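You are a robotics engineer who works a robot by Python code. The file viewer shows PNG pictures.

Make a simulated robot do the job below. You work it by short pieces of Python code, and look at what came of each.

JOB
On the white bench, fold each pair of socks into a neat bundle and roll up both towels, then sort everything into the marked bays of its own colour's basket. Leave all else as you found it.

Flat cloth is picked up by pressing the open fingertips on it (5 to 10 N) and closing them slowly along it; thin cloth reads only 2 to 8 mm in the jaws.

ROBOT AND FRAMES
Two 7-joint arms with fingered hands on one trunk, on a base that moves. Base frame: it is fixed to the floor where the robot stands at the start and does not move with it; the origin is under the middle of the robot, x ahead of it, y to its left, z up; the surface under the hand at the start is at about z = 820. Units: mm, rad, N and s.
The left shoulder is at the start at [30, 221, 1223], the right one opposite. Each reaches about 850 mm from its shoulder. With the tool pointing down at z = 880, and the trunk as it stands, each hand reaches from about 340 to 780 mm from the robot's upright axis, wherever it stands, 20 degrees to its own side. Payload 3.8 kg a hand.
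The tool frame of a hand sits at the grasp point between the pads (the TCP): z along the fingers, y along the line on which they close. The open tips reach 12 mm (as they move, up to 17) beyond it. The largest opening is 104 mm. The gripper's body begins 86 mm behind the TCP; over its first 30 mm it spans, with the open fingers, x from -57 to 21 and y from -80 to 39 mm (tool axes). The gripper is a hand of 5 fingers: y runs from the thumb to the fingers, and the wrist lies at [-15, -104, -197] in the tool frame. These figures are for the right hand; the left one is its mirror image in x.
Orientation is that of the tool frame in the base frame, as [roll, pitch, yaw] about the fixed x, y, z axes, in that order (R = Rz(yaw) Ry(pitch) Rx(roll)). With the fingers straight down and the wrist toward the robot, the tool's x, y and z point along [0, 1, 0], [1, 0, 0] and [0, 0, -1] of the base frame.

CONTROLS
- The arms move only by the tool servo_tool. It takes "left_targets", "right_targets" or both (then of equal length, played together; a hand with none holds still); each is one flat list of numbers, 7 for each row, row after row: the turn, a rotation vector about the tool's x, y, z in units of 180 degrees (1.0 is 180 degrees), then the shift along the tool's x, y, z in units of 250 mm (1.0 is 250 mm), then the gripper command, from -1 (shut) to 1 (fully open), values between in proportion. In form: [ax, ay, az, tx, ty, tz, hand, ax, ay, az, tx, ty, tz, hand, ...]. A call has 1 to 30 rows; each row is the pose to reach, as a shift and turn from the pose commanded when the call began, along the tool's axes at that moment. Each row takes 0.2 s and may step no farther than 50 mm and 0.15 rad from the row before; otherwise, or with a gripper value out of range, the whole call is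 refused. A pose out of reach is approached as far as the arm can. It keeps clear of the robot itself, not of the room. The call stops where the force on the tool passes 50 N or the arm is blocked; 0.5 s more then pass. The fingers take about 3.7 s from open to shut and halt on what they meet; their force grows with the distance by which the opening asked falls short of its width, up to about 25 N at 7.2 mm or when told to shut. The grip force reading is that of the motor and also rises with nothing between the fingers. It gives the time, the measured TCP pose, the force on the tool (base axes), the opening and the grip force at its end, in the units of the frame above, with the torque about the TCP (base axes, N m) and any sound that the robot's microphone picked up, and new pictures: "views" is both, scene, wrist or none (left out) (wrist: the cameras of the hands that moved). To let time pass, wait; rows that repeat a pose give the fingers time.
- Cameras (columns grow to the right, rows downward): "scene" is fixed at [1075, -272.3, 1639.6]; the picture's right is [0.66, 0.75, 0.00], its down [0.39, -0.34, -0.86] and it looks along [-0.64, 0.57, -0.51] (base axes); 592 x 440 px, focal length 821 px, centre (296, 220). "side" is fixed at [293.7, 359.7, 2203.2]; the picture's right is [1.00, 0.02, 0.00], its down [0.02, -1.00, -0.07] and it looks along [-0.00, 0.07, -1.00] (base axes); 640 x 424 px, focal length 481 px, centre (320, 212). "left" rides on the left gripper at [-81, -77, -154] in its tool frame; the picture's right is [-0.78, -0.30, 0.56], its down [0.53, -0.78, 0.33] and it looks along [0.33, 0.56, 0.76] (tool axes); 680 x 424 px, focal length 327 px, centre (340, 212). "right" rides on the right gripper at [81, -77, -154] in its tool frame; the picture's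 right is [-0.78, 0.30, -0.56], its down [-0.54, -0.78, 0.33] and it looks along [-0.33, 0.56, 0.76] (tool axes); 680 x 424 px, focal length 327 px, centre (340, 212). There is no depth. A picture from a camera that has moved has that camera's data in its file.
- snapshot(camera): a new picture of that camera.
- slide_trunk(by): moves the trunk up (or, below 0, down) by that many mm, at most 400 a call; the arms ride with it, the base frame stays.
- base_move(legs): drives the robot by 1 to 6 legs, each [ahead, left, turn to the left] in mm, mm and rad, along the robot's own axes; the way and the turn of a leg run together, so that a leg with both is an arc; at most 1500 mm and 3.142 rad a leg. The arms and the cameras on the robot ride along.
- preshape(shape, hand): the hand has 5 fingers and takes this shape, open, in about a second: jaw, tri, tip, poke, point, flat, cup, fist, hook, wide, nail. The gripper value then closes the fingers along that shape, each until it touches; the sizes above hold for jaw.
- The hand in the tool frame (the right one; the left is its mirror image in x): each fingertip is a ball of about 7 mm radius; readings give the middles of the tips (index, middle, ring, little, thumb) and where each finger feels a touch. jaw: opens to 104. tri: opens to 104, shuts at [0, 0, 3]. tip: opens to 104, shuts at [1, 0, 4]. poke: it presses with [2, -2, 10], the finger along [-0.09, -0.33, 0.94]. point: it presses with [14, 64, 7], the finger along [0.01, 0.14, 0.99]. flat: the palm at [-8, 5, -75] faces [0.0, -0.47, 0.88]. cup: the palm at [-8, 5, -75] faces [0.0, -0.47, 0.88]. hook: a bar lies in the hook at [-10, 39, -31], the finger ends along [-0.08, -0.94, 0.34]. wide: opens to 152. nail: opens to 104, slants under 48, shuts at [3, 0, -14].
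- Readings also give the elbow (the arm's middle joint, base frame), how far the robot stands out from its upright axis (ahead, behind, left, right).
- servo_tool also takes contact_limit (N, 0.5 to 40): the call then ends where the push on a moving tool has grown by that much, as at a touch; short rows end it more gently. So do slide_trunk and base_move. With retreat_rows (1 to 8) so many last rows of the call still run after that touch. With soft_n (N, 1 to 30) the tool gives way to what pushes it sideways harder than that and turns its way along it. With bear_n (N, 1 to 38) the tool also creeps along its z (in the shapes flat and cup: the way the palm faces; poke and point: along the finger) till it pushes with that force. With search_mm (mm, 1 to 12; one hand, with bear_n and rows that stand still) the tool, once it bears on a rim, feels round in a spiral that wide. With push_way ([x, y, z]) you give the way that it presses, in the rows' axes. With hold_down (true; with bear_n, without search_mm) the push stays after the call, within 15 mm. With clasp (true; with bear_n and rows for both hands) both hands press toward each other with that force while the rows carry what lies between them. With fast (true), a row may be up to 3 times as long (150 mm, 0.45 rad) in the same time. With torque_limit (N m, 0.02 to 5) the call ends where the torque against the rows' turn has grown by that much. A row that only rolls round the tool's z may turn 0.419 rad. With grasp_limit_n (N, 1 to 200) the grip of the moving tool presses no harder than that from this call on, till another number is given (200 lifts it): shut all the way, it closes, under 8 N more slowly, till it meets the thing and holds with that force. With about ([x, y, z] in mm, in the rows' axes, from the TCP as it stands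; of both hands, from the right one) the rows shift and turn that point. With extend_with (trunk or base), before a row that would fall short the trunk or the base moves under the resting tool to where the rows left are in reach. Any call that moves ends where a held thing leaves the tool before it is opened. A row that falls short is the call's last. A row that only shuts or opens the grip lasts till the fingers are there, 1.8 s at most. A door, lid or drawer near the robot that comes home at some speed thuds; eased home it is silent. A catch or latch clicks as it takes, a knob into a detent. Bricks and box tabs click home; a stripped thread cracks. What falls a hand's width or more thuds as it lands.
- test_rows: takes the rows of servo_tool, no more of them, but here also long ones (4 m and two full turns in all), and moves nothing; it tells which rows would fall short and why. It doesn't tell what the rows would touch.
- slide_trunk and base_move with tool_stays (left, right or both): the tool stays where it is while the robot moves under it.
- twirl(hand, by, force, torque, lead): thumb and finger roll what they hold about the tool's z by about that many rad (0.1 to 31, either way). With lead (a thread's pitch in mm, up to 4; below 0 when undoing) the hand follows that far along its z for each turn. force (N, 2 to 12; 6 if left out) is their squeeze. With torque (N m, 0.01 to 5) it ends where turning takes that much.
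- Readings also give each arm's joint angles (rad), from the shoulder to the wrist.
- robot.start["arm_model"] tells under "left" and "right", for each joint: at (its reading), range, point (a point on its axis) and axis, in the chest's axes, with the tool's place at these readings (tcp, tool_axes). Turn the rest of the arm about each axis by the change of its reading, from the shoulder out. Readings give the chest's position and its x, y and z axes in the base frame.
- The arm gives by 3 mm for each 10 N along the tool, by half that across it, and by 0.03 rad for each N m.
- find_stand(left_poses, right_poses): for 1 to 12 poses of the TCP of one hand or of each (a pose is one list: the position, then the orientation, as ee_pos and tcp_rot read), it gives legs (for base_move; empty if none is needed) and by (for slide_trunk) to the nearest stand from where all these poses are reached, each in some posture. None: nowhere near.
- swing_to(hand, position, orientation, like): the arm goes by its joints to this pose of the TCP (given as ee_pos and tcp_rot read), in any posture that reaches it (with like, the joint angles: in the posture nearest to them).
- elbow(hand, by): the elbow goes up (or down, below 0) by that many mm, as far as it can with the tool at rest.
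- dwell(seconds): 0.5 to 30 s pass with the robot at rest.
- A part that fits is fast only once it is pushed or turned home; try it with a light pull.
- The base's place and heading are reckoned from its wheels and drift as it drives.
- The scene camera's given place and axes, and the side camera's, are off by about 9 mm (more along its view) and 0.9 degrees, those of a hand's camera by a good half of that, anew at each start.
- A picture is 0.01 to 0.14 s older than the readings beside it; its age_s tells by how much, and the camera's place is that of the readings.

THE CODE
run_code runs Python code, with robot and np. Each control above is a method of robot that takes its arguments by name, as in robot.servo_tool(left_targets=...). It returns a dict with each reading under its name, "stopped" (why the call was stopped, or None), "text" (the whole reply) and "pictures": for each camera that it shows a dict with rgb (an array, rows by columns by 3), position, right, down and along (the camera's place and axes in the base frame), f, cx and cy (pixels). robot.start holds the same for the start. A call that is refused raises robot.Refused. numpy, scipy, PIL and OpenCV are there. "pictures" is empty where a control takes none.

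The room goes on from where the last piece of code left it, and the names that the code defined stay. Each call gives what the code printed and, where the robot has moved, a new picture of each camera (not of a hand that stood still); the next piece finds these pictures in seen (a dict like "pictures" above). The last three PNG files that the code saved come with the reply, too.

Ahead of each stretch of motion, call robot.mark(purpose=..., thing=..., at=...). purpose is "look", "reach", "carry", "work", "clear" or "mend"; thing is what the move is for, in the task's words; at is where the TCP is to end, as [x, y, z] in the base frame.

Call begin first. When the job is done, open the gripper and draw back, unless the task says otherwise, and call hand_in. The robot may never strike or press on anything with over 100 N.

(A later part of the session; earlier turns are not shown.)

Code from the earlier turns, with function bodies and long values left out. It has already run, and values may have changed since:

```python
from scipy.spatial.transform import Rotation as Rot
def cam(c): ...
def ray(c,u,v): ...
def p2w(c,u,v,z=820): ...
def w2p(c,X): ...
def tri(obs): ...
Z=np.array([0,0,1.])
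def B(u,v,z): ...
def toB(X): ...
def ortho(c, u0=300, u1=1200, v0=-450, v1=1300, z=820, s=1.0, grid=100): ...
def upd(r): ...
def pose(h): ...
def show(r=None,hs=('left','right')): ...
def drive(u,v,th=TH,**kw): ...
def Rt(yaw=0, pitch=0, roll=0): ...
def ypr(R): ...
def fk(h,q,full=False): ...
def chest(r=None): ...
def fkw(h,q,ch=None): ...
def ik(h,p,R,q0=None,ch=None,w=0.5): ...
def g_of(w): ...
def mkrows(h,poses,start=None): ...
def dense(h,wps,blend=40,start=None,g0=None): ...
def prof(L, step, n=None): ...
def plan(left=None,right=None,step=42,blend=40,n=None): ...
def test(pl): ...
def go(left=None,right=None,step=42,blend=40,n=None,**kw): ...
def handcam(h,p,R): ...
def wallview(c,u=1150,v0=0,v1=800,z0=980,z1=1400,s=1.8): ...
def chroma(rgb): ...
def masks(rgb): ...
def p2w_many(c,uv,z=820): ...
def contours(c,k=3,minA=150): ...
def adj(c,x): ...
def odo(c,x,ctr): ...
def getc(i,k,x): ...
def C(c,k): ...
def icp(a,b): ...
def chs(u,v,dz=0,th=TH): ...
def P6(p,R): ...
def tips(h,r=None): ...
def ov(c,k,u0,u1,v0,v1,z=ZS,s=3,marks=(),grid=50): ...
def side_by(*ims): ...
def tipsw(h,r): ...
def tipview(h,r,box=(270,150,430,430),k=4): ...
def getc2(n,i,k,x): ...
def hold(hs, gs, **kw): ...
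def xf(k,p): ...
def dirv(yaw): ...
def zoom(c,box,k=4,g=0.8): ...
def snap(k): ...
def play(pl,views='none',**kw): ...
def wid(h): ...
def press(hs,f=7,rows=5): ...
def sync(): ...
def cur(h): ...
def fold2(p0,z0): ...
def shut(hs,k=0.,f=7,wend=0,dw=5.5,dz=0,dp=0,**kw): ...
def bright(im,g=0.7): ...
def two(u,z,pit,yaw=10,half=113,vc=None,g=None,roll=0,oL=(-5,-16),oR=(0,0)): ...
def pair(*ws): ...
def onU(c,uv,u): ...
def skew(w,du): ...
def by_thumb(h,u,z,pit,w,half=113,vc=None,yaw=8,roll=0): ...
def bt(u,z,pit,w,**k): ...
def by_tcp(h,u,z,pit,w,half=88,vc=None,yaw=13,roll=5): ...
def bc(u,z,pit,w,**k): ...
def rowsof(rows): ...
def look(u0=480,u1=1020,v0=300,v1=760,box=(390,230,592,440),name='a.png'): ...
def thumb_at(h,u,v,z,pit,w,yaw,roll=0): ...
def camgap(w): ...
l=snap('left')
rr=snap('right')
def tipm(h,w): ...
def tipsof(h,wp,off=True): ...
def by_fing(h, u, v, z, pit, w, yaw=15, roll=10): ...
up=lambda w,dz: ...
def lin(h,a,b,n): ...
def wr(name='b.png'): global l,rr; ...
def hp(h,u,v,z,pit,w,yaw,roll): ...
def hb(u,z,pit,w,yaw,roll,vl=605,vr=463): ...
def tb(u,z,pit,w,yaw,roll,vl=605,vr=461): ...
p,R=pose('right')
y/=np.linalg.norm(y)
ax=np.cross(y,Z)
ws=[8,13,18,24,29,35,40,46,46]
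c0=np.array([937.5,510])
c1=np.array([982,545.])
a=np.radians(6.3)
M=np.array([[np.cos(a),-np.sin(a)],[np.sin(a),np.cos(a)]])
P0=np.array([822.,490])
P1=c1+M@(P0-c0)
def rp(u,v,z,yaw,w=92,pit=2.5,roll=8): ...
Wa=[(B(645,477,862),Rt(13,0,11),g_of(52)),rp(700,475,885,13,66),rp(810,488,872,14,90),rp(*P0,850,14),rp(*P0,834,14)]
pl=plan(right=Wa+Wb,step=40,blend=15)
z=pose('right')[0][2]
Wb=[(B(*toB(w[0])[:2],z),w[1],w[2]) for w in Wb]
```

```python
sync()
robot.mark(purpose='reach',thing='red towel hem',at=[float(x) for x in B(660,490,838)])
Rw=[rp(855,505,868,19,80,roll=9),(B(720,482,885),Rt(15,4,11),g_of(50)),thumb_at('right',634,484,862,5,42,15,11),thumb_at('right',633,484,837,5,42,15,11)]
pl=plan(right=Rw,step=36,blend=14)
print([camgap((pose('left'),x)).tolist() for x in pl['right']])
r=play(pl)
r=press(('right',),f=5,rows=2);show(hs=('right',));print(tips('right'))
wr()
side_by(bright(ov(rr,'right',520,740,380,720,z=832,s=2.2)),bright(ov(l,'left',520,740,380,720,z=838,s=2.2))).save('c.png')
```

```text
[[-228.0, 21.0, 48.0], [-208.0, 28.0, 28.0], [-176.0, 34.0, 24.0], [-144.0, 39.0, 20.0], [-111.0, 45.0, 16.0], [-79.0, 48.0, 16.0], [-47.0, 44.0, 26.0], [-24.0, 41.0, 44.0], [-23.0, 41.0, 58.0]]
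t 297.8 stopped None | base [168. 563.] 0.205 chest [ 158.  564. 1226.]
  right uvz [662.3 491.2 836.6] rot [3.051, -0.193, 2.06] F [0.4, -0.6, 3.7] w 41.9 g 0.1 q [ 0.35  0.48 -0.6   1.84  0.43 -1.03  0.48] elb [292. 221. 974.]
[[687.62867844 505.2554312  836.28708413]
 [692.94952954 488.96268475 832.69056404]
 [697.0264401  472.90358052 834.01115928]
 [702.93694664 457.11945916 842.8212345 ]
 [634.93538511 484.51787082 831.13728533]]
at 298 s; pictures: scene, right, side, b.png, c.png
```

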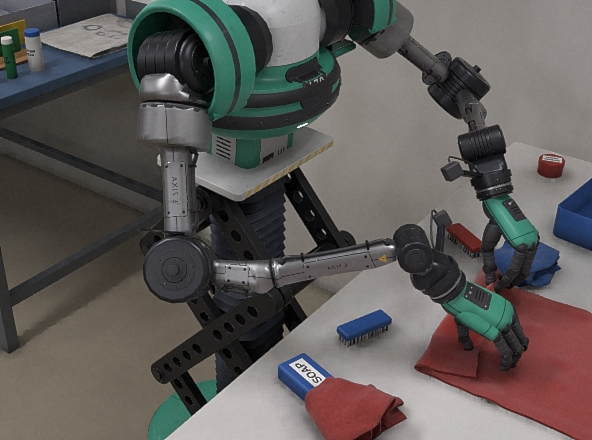

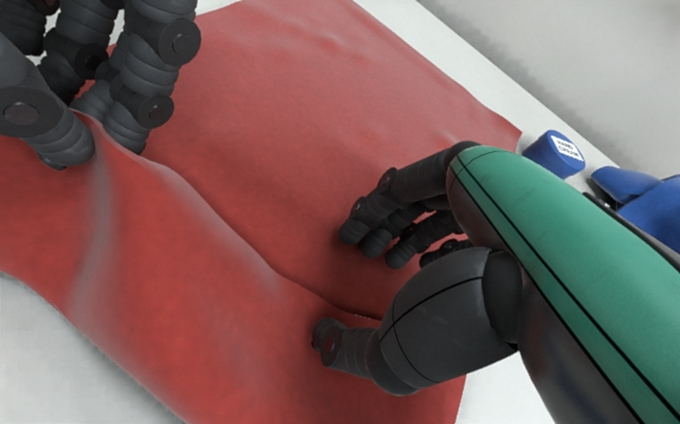

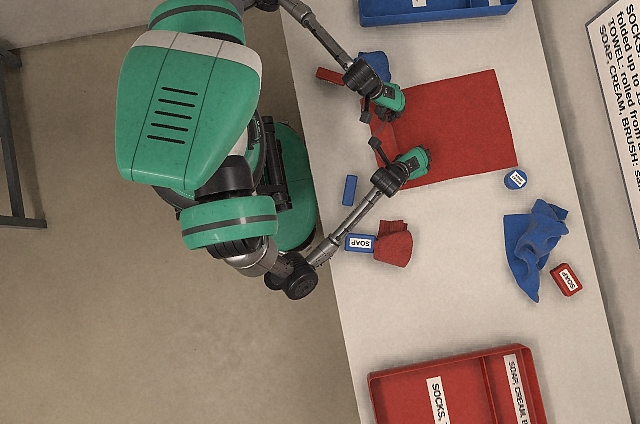

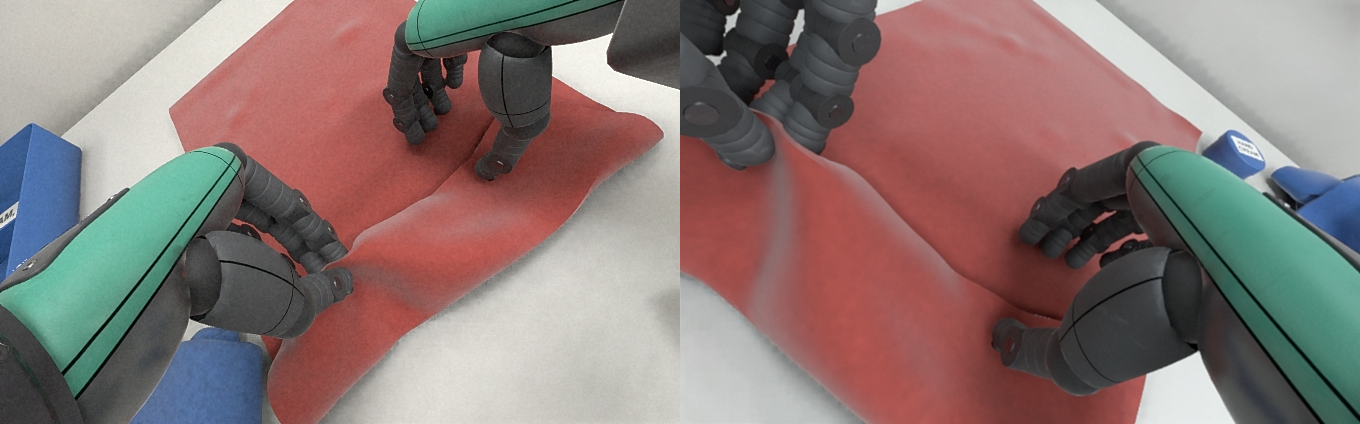

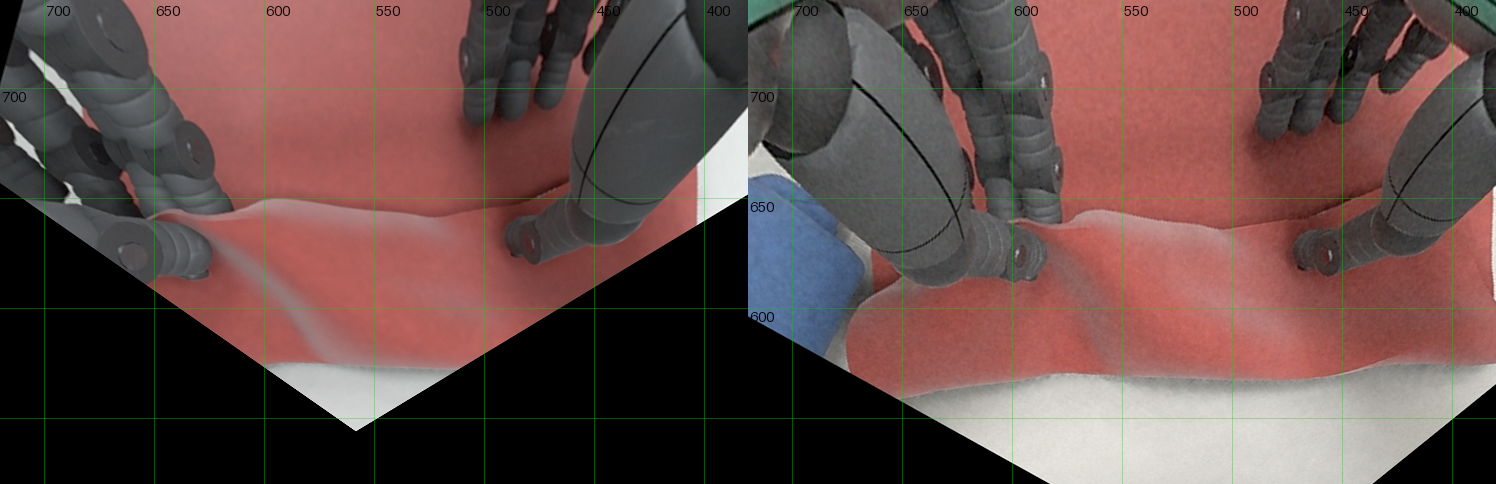

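```python
sync()
r=go(right=[thumb_at('right',632,483,846,5,38,15,11),thumb_at('right',622,481,845,5,36,15,11),thumb_at('right',621,481,834,5,36,15,11)],step=14,blend=4)
r=press(('right',),f=5,rows=2);print(tips('right')[:,[0,2]].tolist())
def close_thumb(hs,pit0,pit1,yaw,roll,f=5,adv=0):
    pl={};n=int(np.ceil(max(wid(h) for h in hs)/5.5))+1
    for h in hs:
        t=tips(h)[4];w0=wid(h);s=1 if h=='left' else -1;rs=[]
        p0,R0_=cur(h);dz=p0[2]-pose(h)[0][2]
        for i in range(1,n+1):
            w=max(0,w0*(1-i/(n-1)));we=max(w,8);fr=(w0-we)/(w0-8)
            R=Rt(-s*yaw,pit0+(pit1-pit0)*fr**1.5,-s*roll)
            rs.append((B(t[0]+adv*fr,t[1],t[2]+dz)-R@np.array([0,-(we/2+7.5),3.]),R,g_of(w)))
        pl[h]=rs
    return play(pl,bear_n=f)
r=close_thumb(('right',),5,11,15,11,f=5,adv=-4);show(hs=('right',));print(tips('right')[:,[0,2]].tolist())
look();wr()
```

```text
[[668.5911613567714, 835.3707008033622], [673.5384847590318, 833.0891960653873], [678.8790420296589, 832.630089499731], [683.8626553928862, 841.9629533639544], [622.000397529247, 831.2746822203054]]
t 302.4 stopped None | base [168. 563.] 0.205 chest [ 158.  564. 1225.]
  right uvz [628.9 484.9 833.1] rot [2.941, -0.188, 2.082] F [1.0, 0.1, 5.2] w 1.6 g 25.3 q [ 0.17  0.56 -0.57  2.    0.31 -0.9   0.53] elb [245. 201. 971.]
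[[626.0101082878332, 832.7716970835337], [643.1365954171237, 828.6952503639483], [639.6716509789981, 827.7402620330413], [643.1306159035777, 837.1082708707595], [631.6268876560335, 834.285453120866]]
at 303 s; pictures: scene, right, side, a.png, b.png
```

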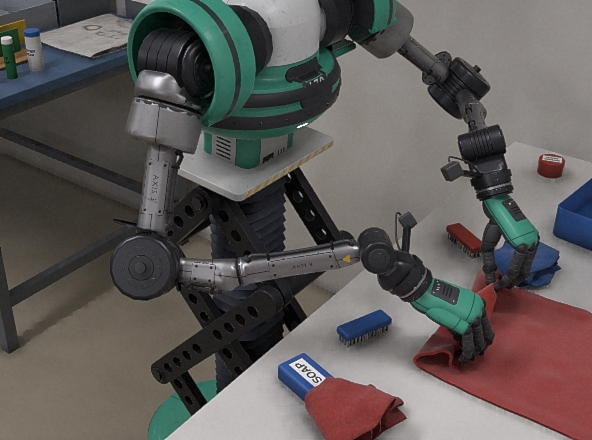

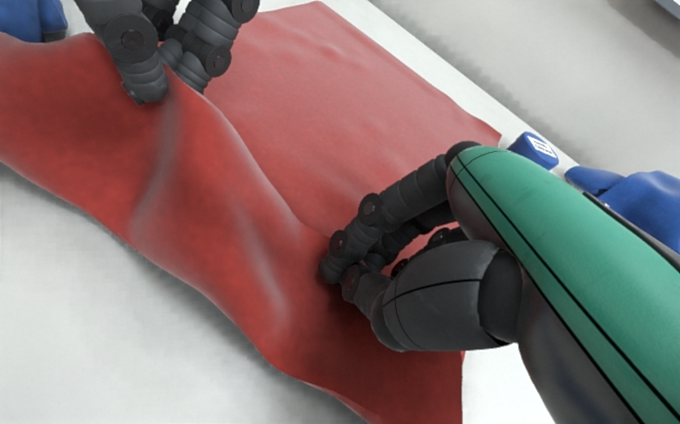

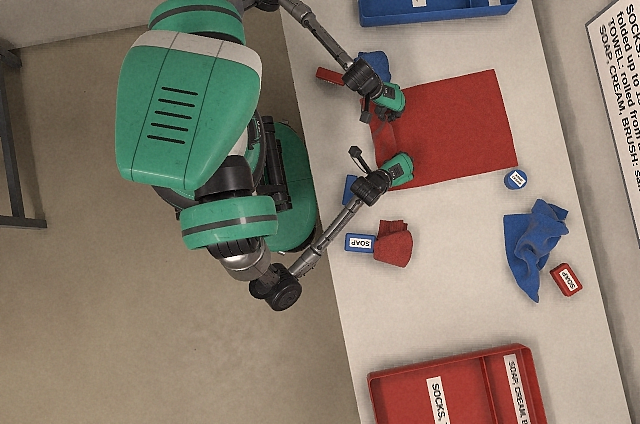

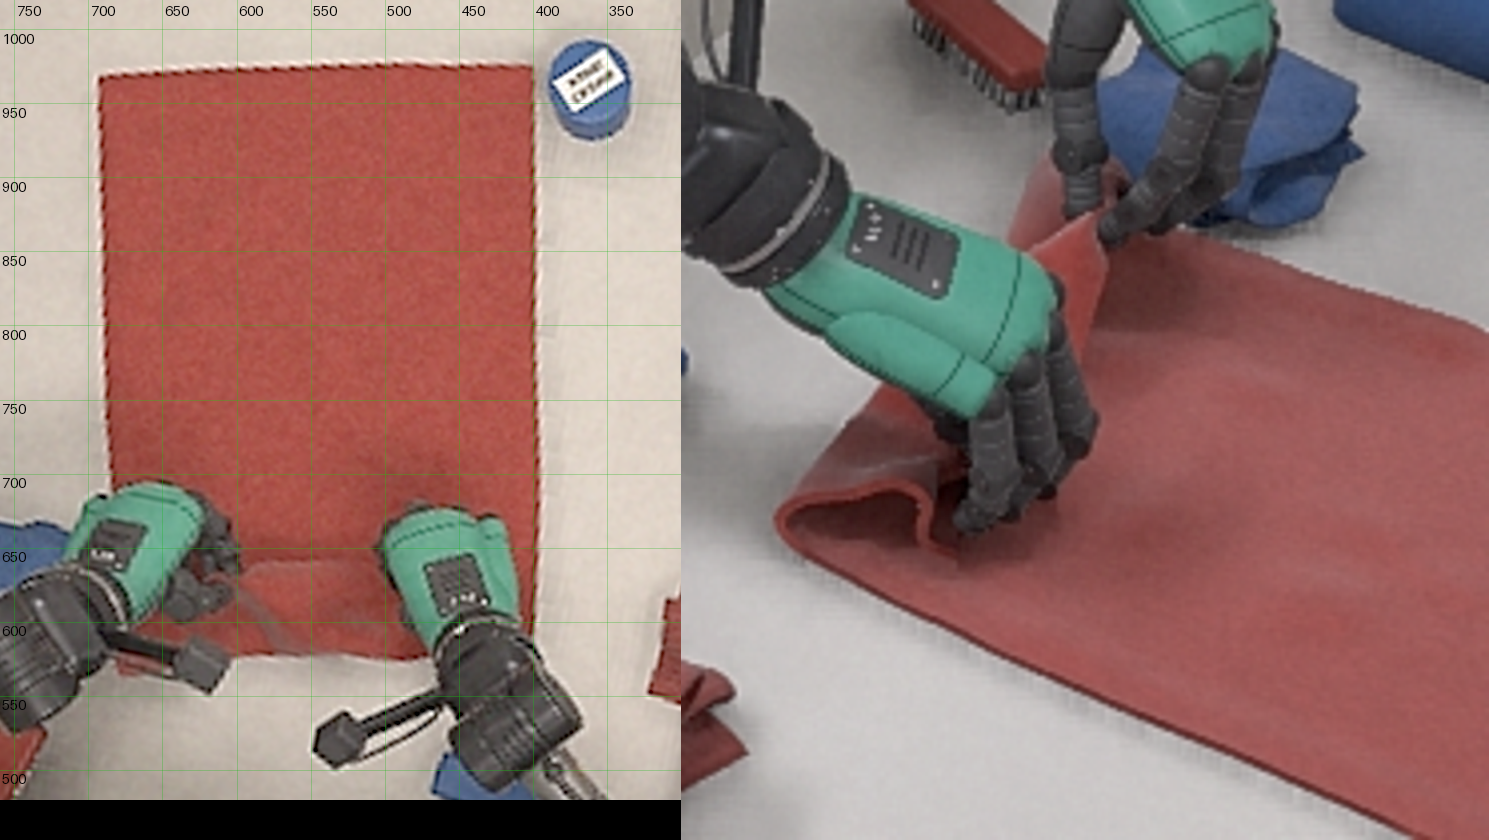

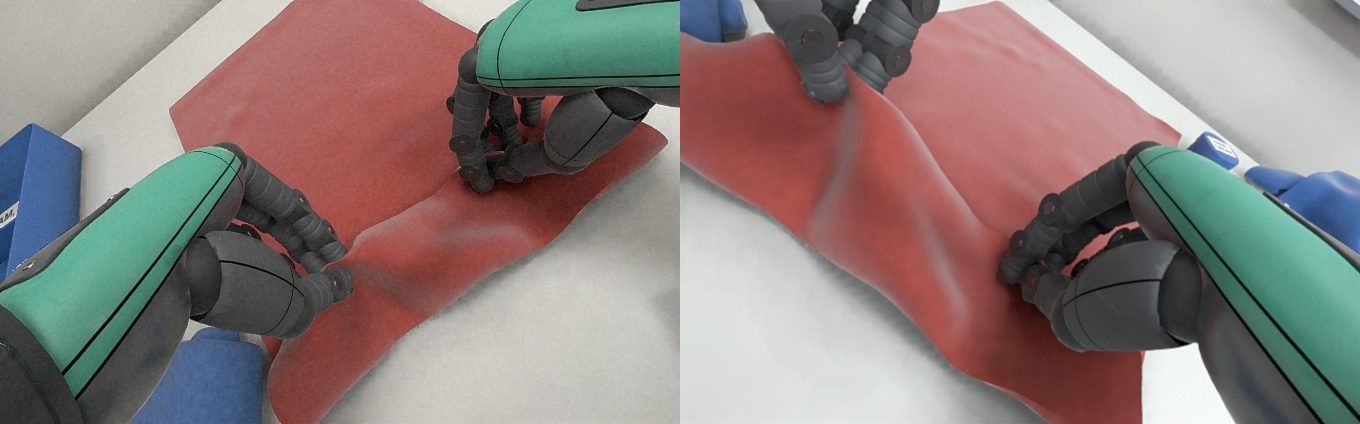

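```python
sync()
robot.mark(purpose='work',thing='red towel: shorten the first fold',at=[float(x) for x in B(598,460,872)])
Lw=[(B(600,585,884),Rt(-11,-4,-13),-1),(B(592,586,878),Rt(-10,-5,-13),-1)]
Rw=[(B(622,480,856),Rt(14,6,11),-1),(B(598,460,872),Rt(10,-5,13),-1)]
pl=plan(left=Lw,right=Rw,step=18,blend=10)
print([camgap(x).tolist() for x in zip(pl['left'],pl['right'])])
r=play(pl);show()
look();wr()
```

```text
[[21.0, 51.0, 67.0], [15.0, 50.0, 50.0], [10.0, 51.0, 38.0], [5.0, 53.0, 28.0], [0.0, 56.0, 19.0], [-4.0, 59.0, 10.0], [-6.0, 60.0, 6.0]]
t 304.5 stopped None | base [168. 563.] 0.205 chest [ 158.  565. 1225.]
  left uvz [592.2 585.8 877.2] rot [-3.05, 0.226, 1.623] F [0.3, -0.6, 0.0] w 1.6 g 24.6 q [ 0.73  0.68 -1.07  2.06  0.55 -1.26  1.08] elb [ 362.  949. 1040.]
  right uvz [598.  460.3 868.8] rot [-3.045, -0.231, 1.934] F [0.0, 1.0, 0.2] w 0.0 g 25.1 q [ 0.26  0.58 -0.5   2.09  0.53 -1.32  0.61] elb [270. 194. 981.]
at 305 s; pictures: scene, right, left, side, a.png, b.png
```

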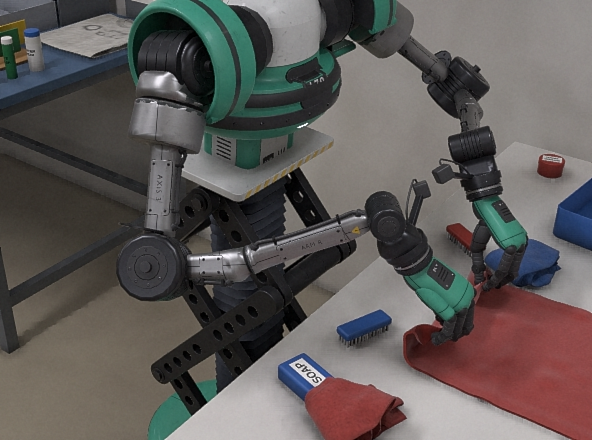

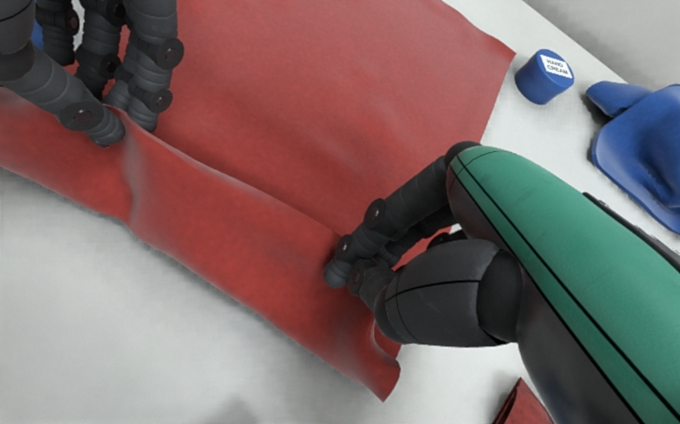

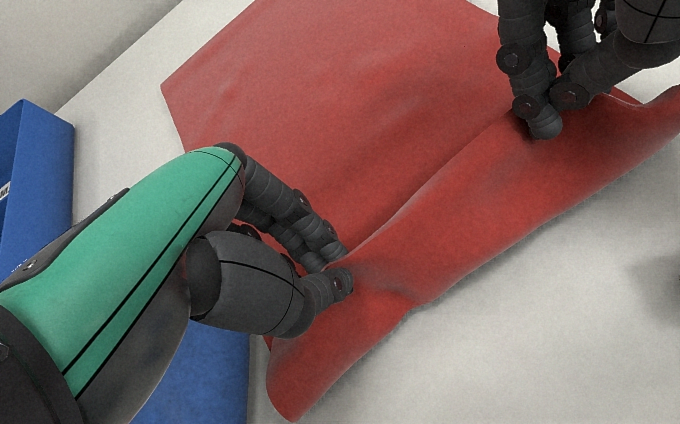

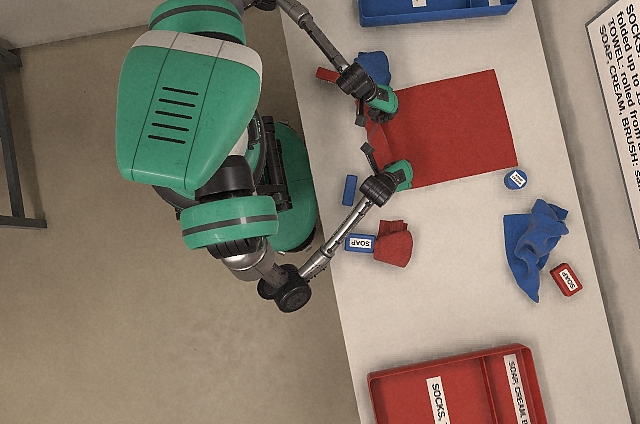

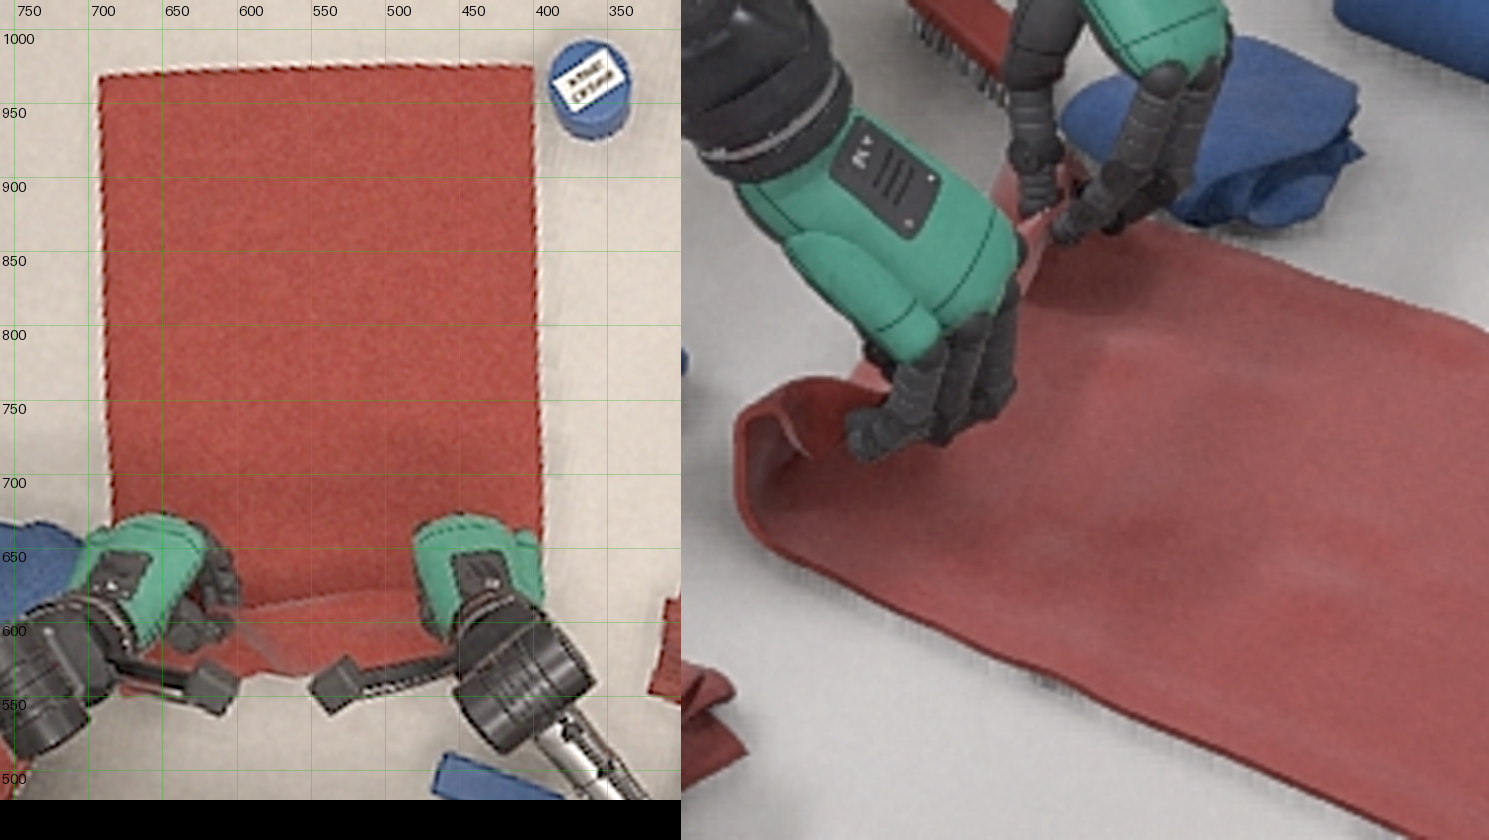

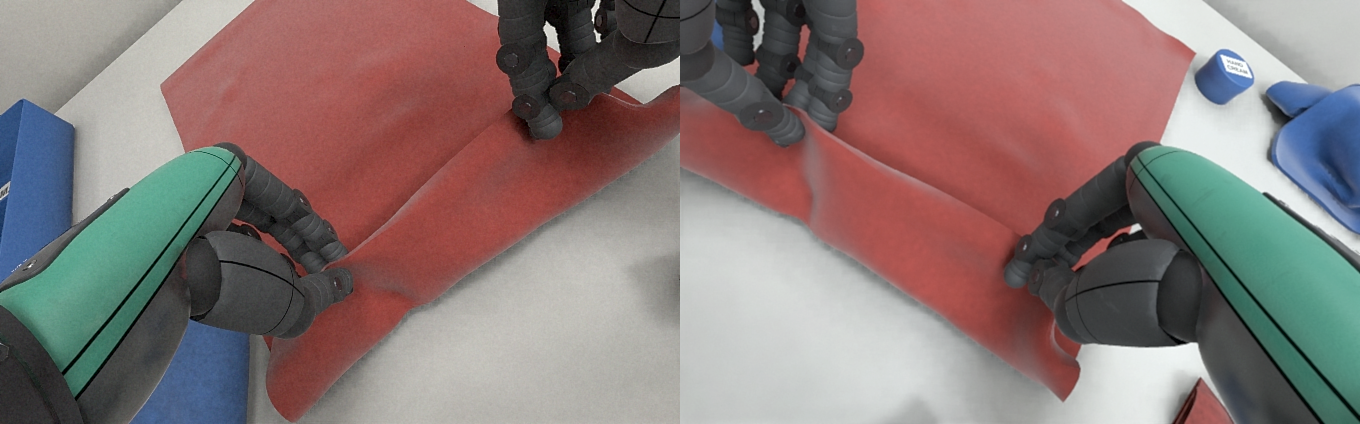

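```python
def tb2(u,z,pit,w,yaw,roll,dl=0,dr=0,vl=603,vr=459):
    return (thumb_at('left',u+dl,vl,z+1.5,pit,w,-yaw,-roll),thumb_at('right',u+dr,vr,z,pit,w,yaw,roll))
W=[tb2(574,858,-8,0,9,13,0,-4),tb2(571,843,-8,0,9,13,0,-4),tb2(571,837,-6,0,9,13,0,-4)]
pl=plan(**pair(*W),step=16,blend=8)
rows=[tb2(571,836,-4,7,9,13,0,-4),tb2(571,835,-2,13,10,13,0,-4),tb2(571,834.5,1,18,10,12,0,-4),tb2(571,834.5,3,24,11,12,0,-4),tb2(571,834.5,5,29,11,12,0,-4)]
ro=rowsof(rows)
for h in pl: pl[h]+=ro[h]
print([camgap(x)[1] for x in zip(pl['left'],pl['right'])])
r=play(pl);show();print(tips('left')[:,[0,2]].tolist(),tips('right')[:,[0,2]].tolist())
look();wr()
```

```text
[np.float64(59.0), np.float64(57.0), np.float64(56.0), np.float64(57.0), np.float64(58.0), np.float64(59.0), np.float64(62.0), np.float64(58.0), np.float64(62.0), np.float64(63.0)]
t 307.7 stopped None | base [168. 563.] 0.205 chest [ 158.  565. 1225.]
  left uvz [587.5 584.  846. ] rot [3.052, 0.211, 1.573] F [1.1, 0.0, 1.5] w 32.7 g 0.0 q [ 0.6   0.72 -1.13  2.09  0.23 -1.09  1.17] elb [ 333.  957. 1025.]
  right uvz [587.6 462.8 839. ] rot [3.049, -0.207, 1.995] F [-0.3, 1.0, -0.3] w 35.2 g 0.0 q [ 0.08  0.63 -0.51  2.14  0.33 -1.04  0.63] elb [223. 182. 979.]
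[[607.0482354005854, 845.2956750192134], [611.4625881729264, 841.2593241588612], [615.2647151979132, 842.9081791263895], [619.4851541743451, 850.1252163262384], [561.0664976297364, 840.9859159511518]] [[609.7025103268526, 838.3331129670154], [615.914298718012, 835.5234413140522], [615.105811702376, 835.812040921536], [619.3676234912181, 844.0830941612916], [560.5975298015956, 833.1651235580138]]
at 309 s; pictures: scene, right, left, side, a.png, b.png
```

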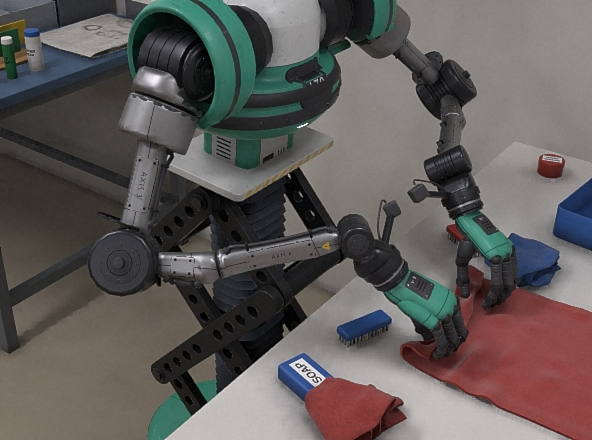

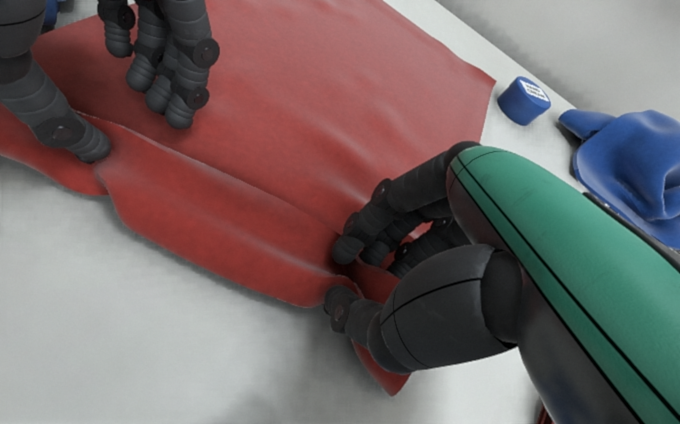

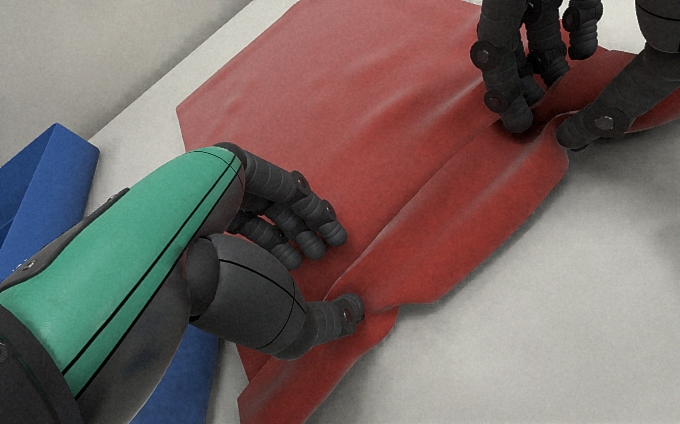

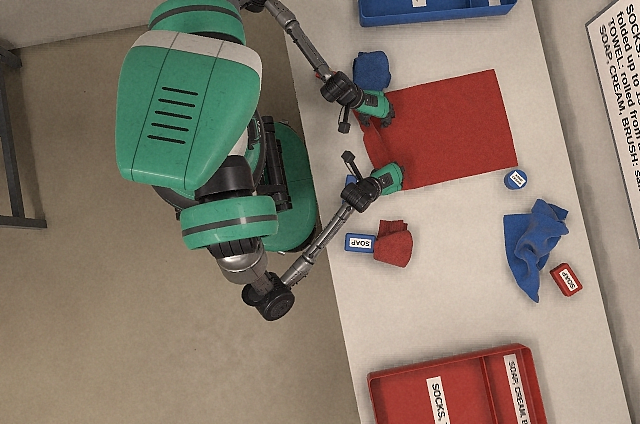

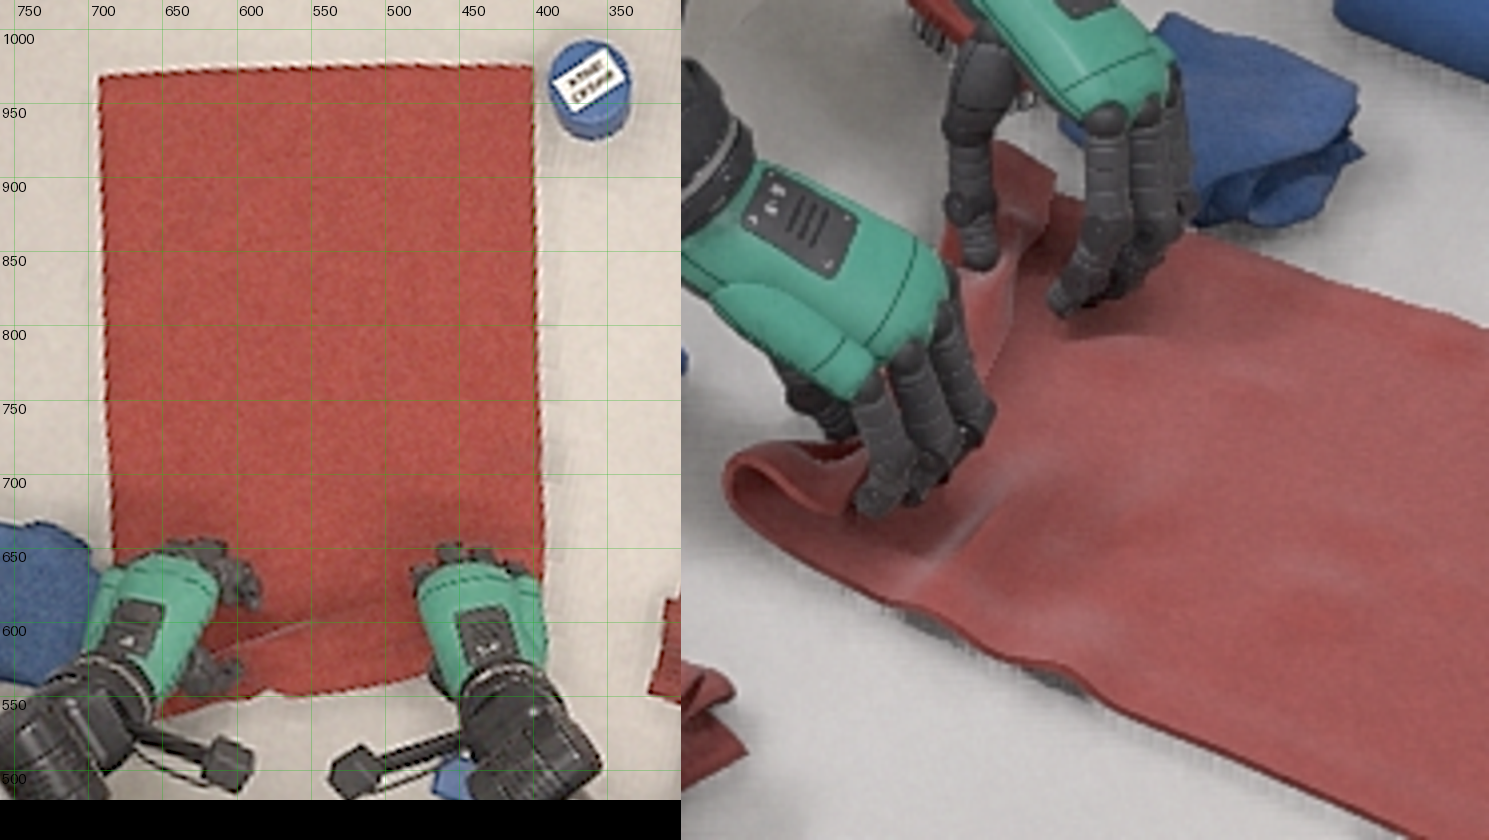

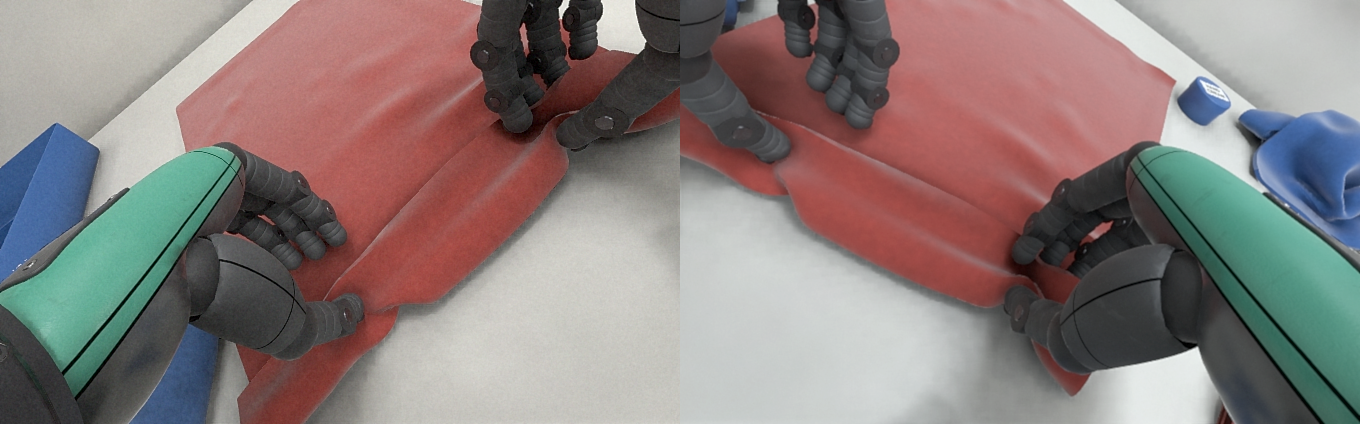

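```python
sync()
robot.mark(purpose='reach',thing='red towel fold',at=[float(x) for x in B(575,461,837)])
def tl(u,z,pit,w,yaw=11,roll=12,v=603): return thumb_at('left',u,v,z,pit,w,-yaw,-roll)
def tr(u,z,pit,w,yaw=11,roll=12,v=459): return thumb_at('right',u,v,z,pit,w,yaw,roll)
Rr=[tr(559,833,12,34),tr(558,832,19,31),tr(557,831,22,26),tr(557,830.5,21,21),tr(557,830,16,21),tr(557,830,12,21)]
Lr=[tl(566,840,7,32),tl(566,843,9,30),tl(566,846,11,26),tl(566,849,12,21),tl(566,851,12,21),tl(566,852,12,21)]
print([camgap(x).tolist() for x in zip(Lr,Rr)])
r=play({'left':Lr,'right':Rr});show();print(tips('left')[:,[0,2]].tolist(),tips('right')[:,[0,2]].tolist())
look();wr()
side_by(bright(ov(rr,'right',480,700,380,720,z=832,s=2.2)),bright(ov(l,'left',480,700,380,720,z=838,s=2.2))).save('c.png')
```

```text
[[15.0, 67.0, 19.0], [29.0, 72.0, 32.0], [32.0, 75.0, 39.0], [27.0, 76.0, 40.0], [14.0, 74.0, 33.0], [4.0, 72.0, 27.0]]
t 310.5 stopped None | base [168. 563.] 0.205 chest [ 158.  565. 1225.]
  left uvz [577.1 584.1 861. ] rot [2.935, 0.203, 1.545] F [0.0, 0.2, -0.1] w 22.3 g 0.1 q [ 0.54  0.76 -1.13  2.18  0.06 -1.07  1.23] elb [ 316.  966. 1024.]
  right uvz [574.2 461.1 835.3] rot [2.928, -0.204, 2.013] F [-0.3, 0.4, 0.3] w 15.0 g 2.0 q [-0.07  0.66 -0.48  2.2   0.19 -0.87  0.67] elb [188. 175. 982.]
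[[593.6892897671096, 861.9915536563776], [596.6746585017196, 857.87910252947], [601.2879612224848, 858.8899544375214], [604.4151960612121, 867.715979531754], [559.6040988071055, 854.2613839758305]] [[586.2392136454001, 835.9758531896413], [591.991356260071, 832.4047478124785], [591.492947313595, 831.843027339278], [594.3110131170876, 841.2063529986358], [564.475268701698, 831.0125368730122]]
at 311 s; pictures: scene, right, left, side, a.png, b.png, c.png
```

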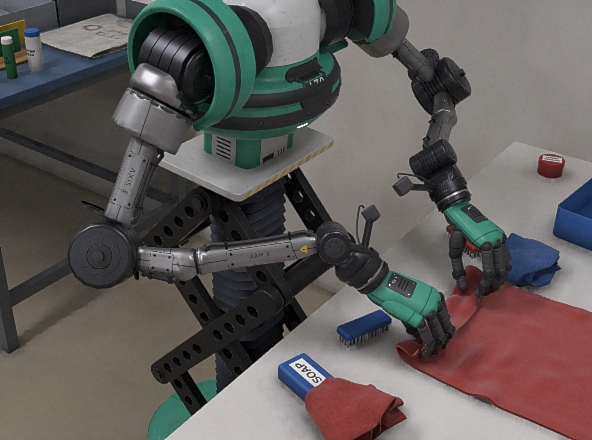

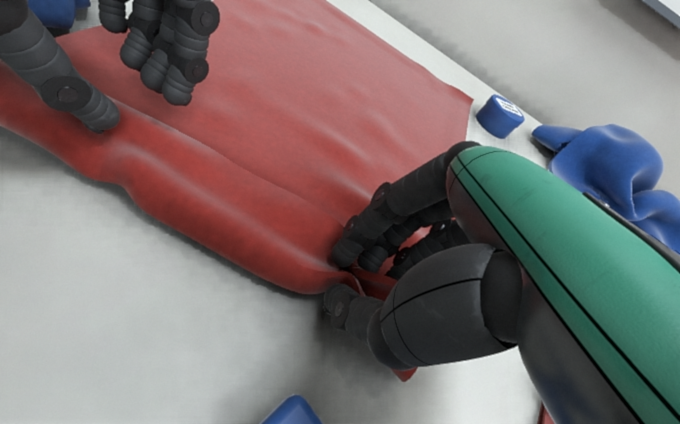

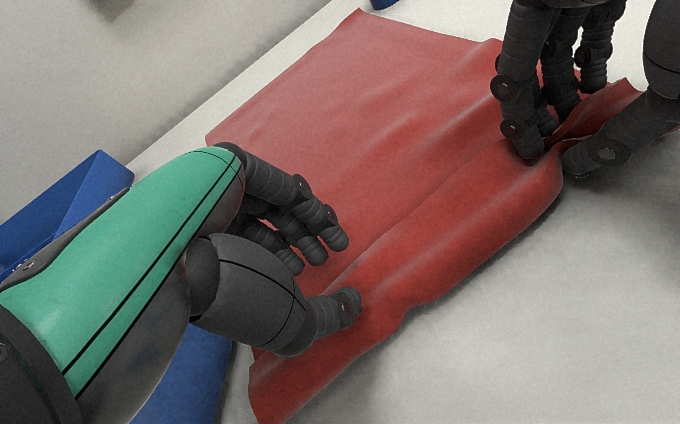

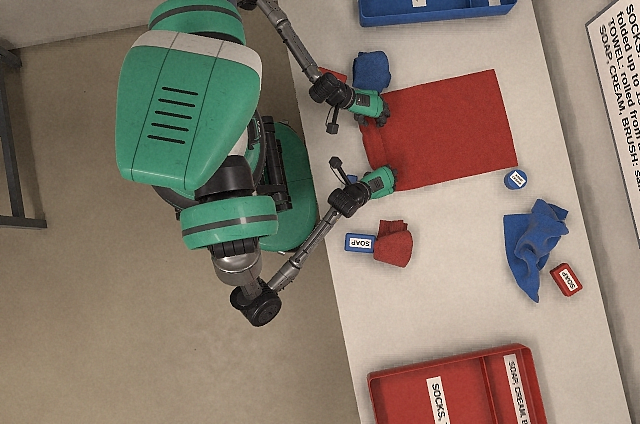

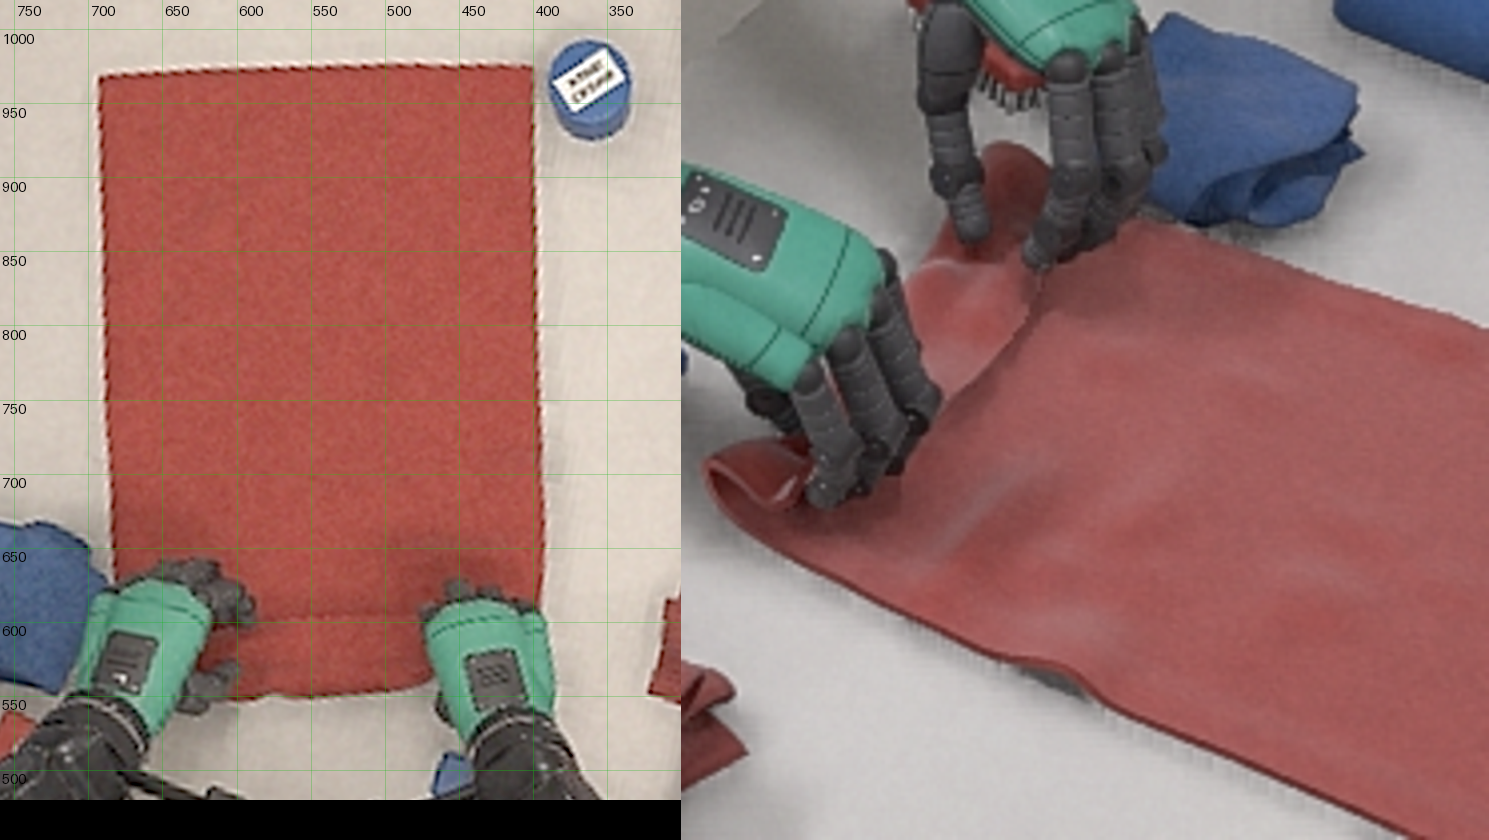

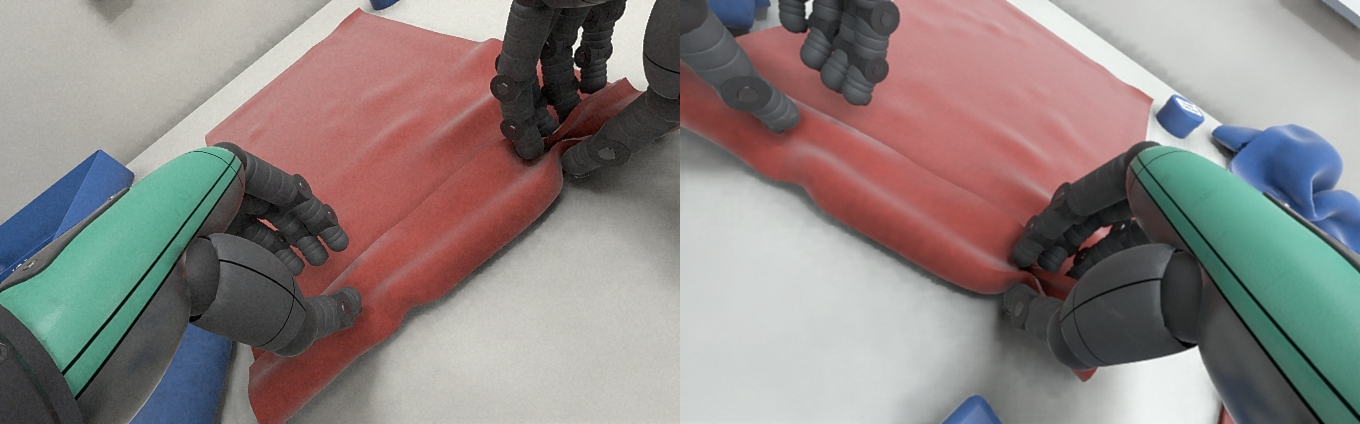

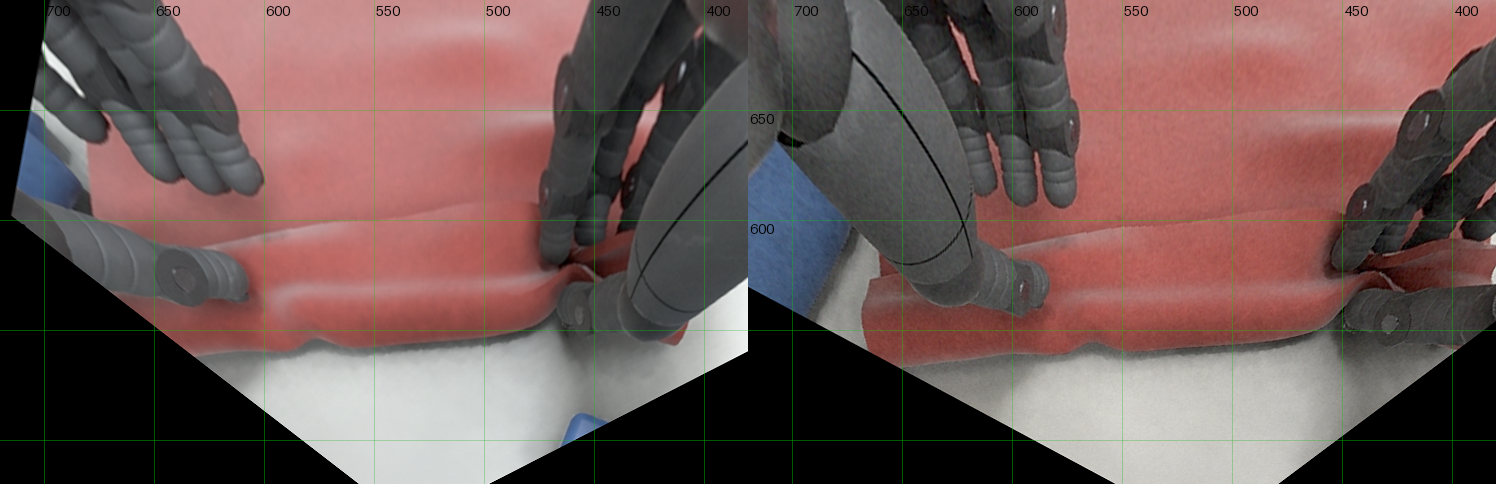

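```python
sync()
Rw=[tr(556,842,12,24,v=462),tr(552,860,12,25,v=466),tr(538,858,12,25,v=468),tr(538,831,12,25,v=468)]
Lw=[tl(563,862,12,25),tl(548,866,12,25),tl(535,858,12,25),tl(535,833,12,25)]
pl=plan(left=Lw,right=Rw,step=17,blend=7)
print([camgap(x)[1] for x in zip(pl['left'],pl['right'])])
r=play(pl)
r=press(('left','right'),f=5,rows=2);show();print(tips('left')[:,[0,2]].tolist(),tips('right')[:,[0,2]].tolist())
look();wr()
```

```text
[np.float64(70.0), np.float64(66.0), np.float64(64.0), np.float64(62.0), np.float64(62.0), np.float64(62.0)]
t 313.3 stopped None | base [168. 563.] 0.205 chest [ 157.  565. 1225.]
  left uvz [549.3 583.5 842.9] rot [2.922, 0.205, 1.546] F [-0.9, 1.2, 4.3] w 26.9 g 0.0 q [ 0.46  0.78 -1.17  2.22 -0.07 -1.06  1.3 ] elb [ 299.  971. 1018.]
  right uvz [556.9 472.4 834.8] rot [2.928, -0.206, 2.013] F [-0.7, -1.1, 5.1] w 24.4 g 0.0 q [-0.12  0.64 -0.5   2.23  0.12 -0.89  0.69] elb [176. 180. 979.]
[[567.8299901331351, 844.1275588164551], [571.5337207512342, 840.9526117469019], [574.9739187140037, 841.6171739743822], [578.1341965090945, 850.1682034468482], [529.9729638178436, 837.0683061586537]] [[574.2969060480467, 836.5050406439616], [579.5618146365293, 833.2364249138251], [582.6889768977618, 833.7221637031106], [586.1946553104644, 842.3777362556655], [537.7525095424475, 827.2665989284263]]
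at 313 s; pictures: scene, right, left, side, a.png, b.png
```

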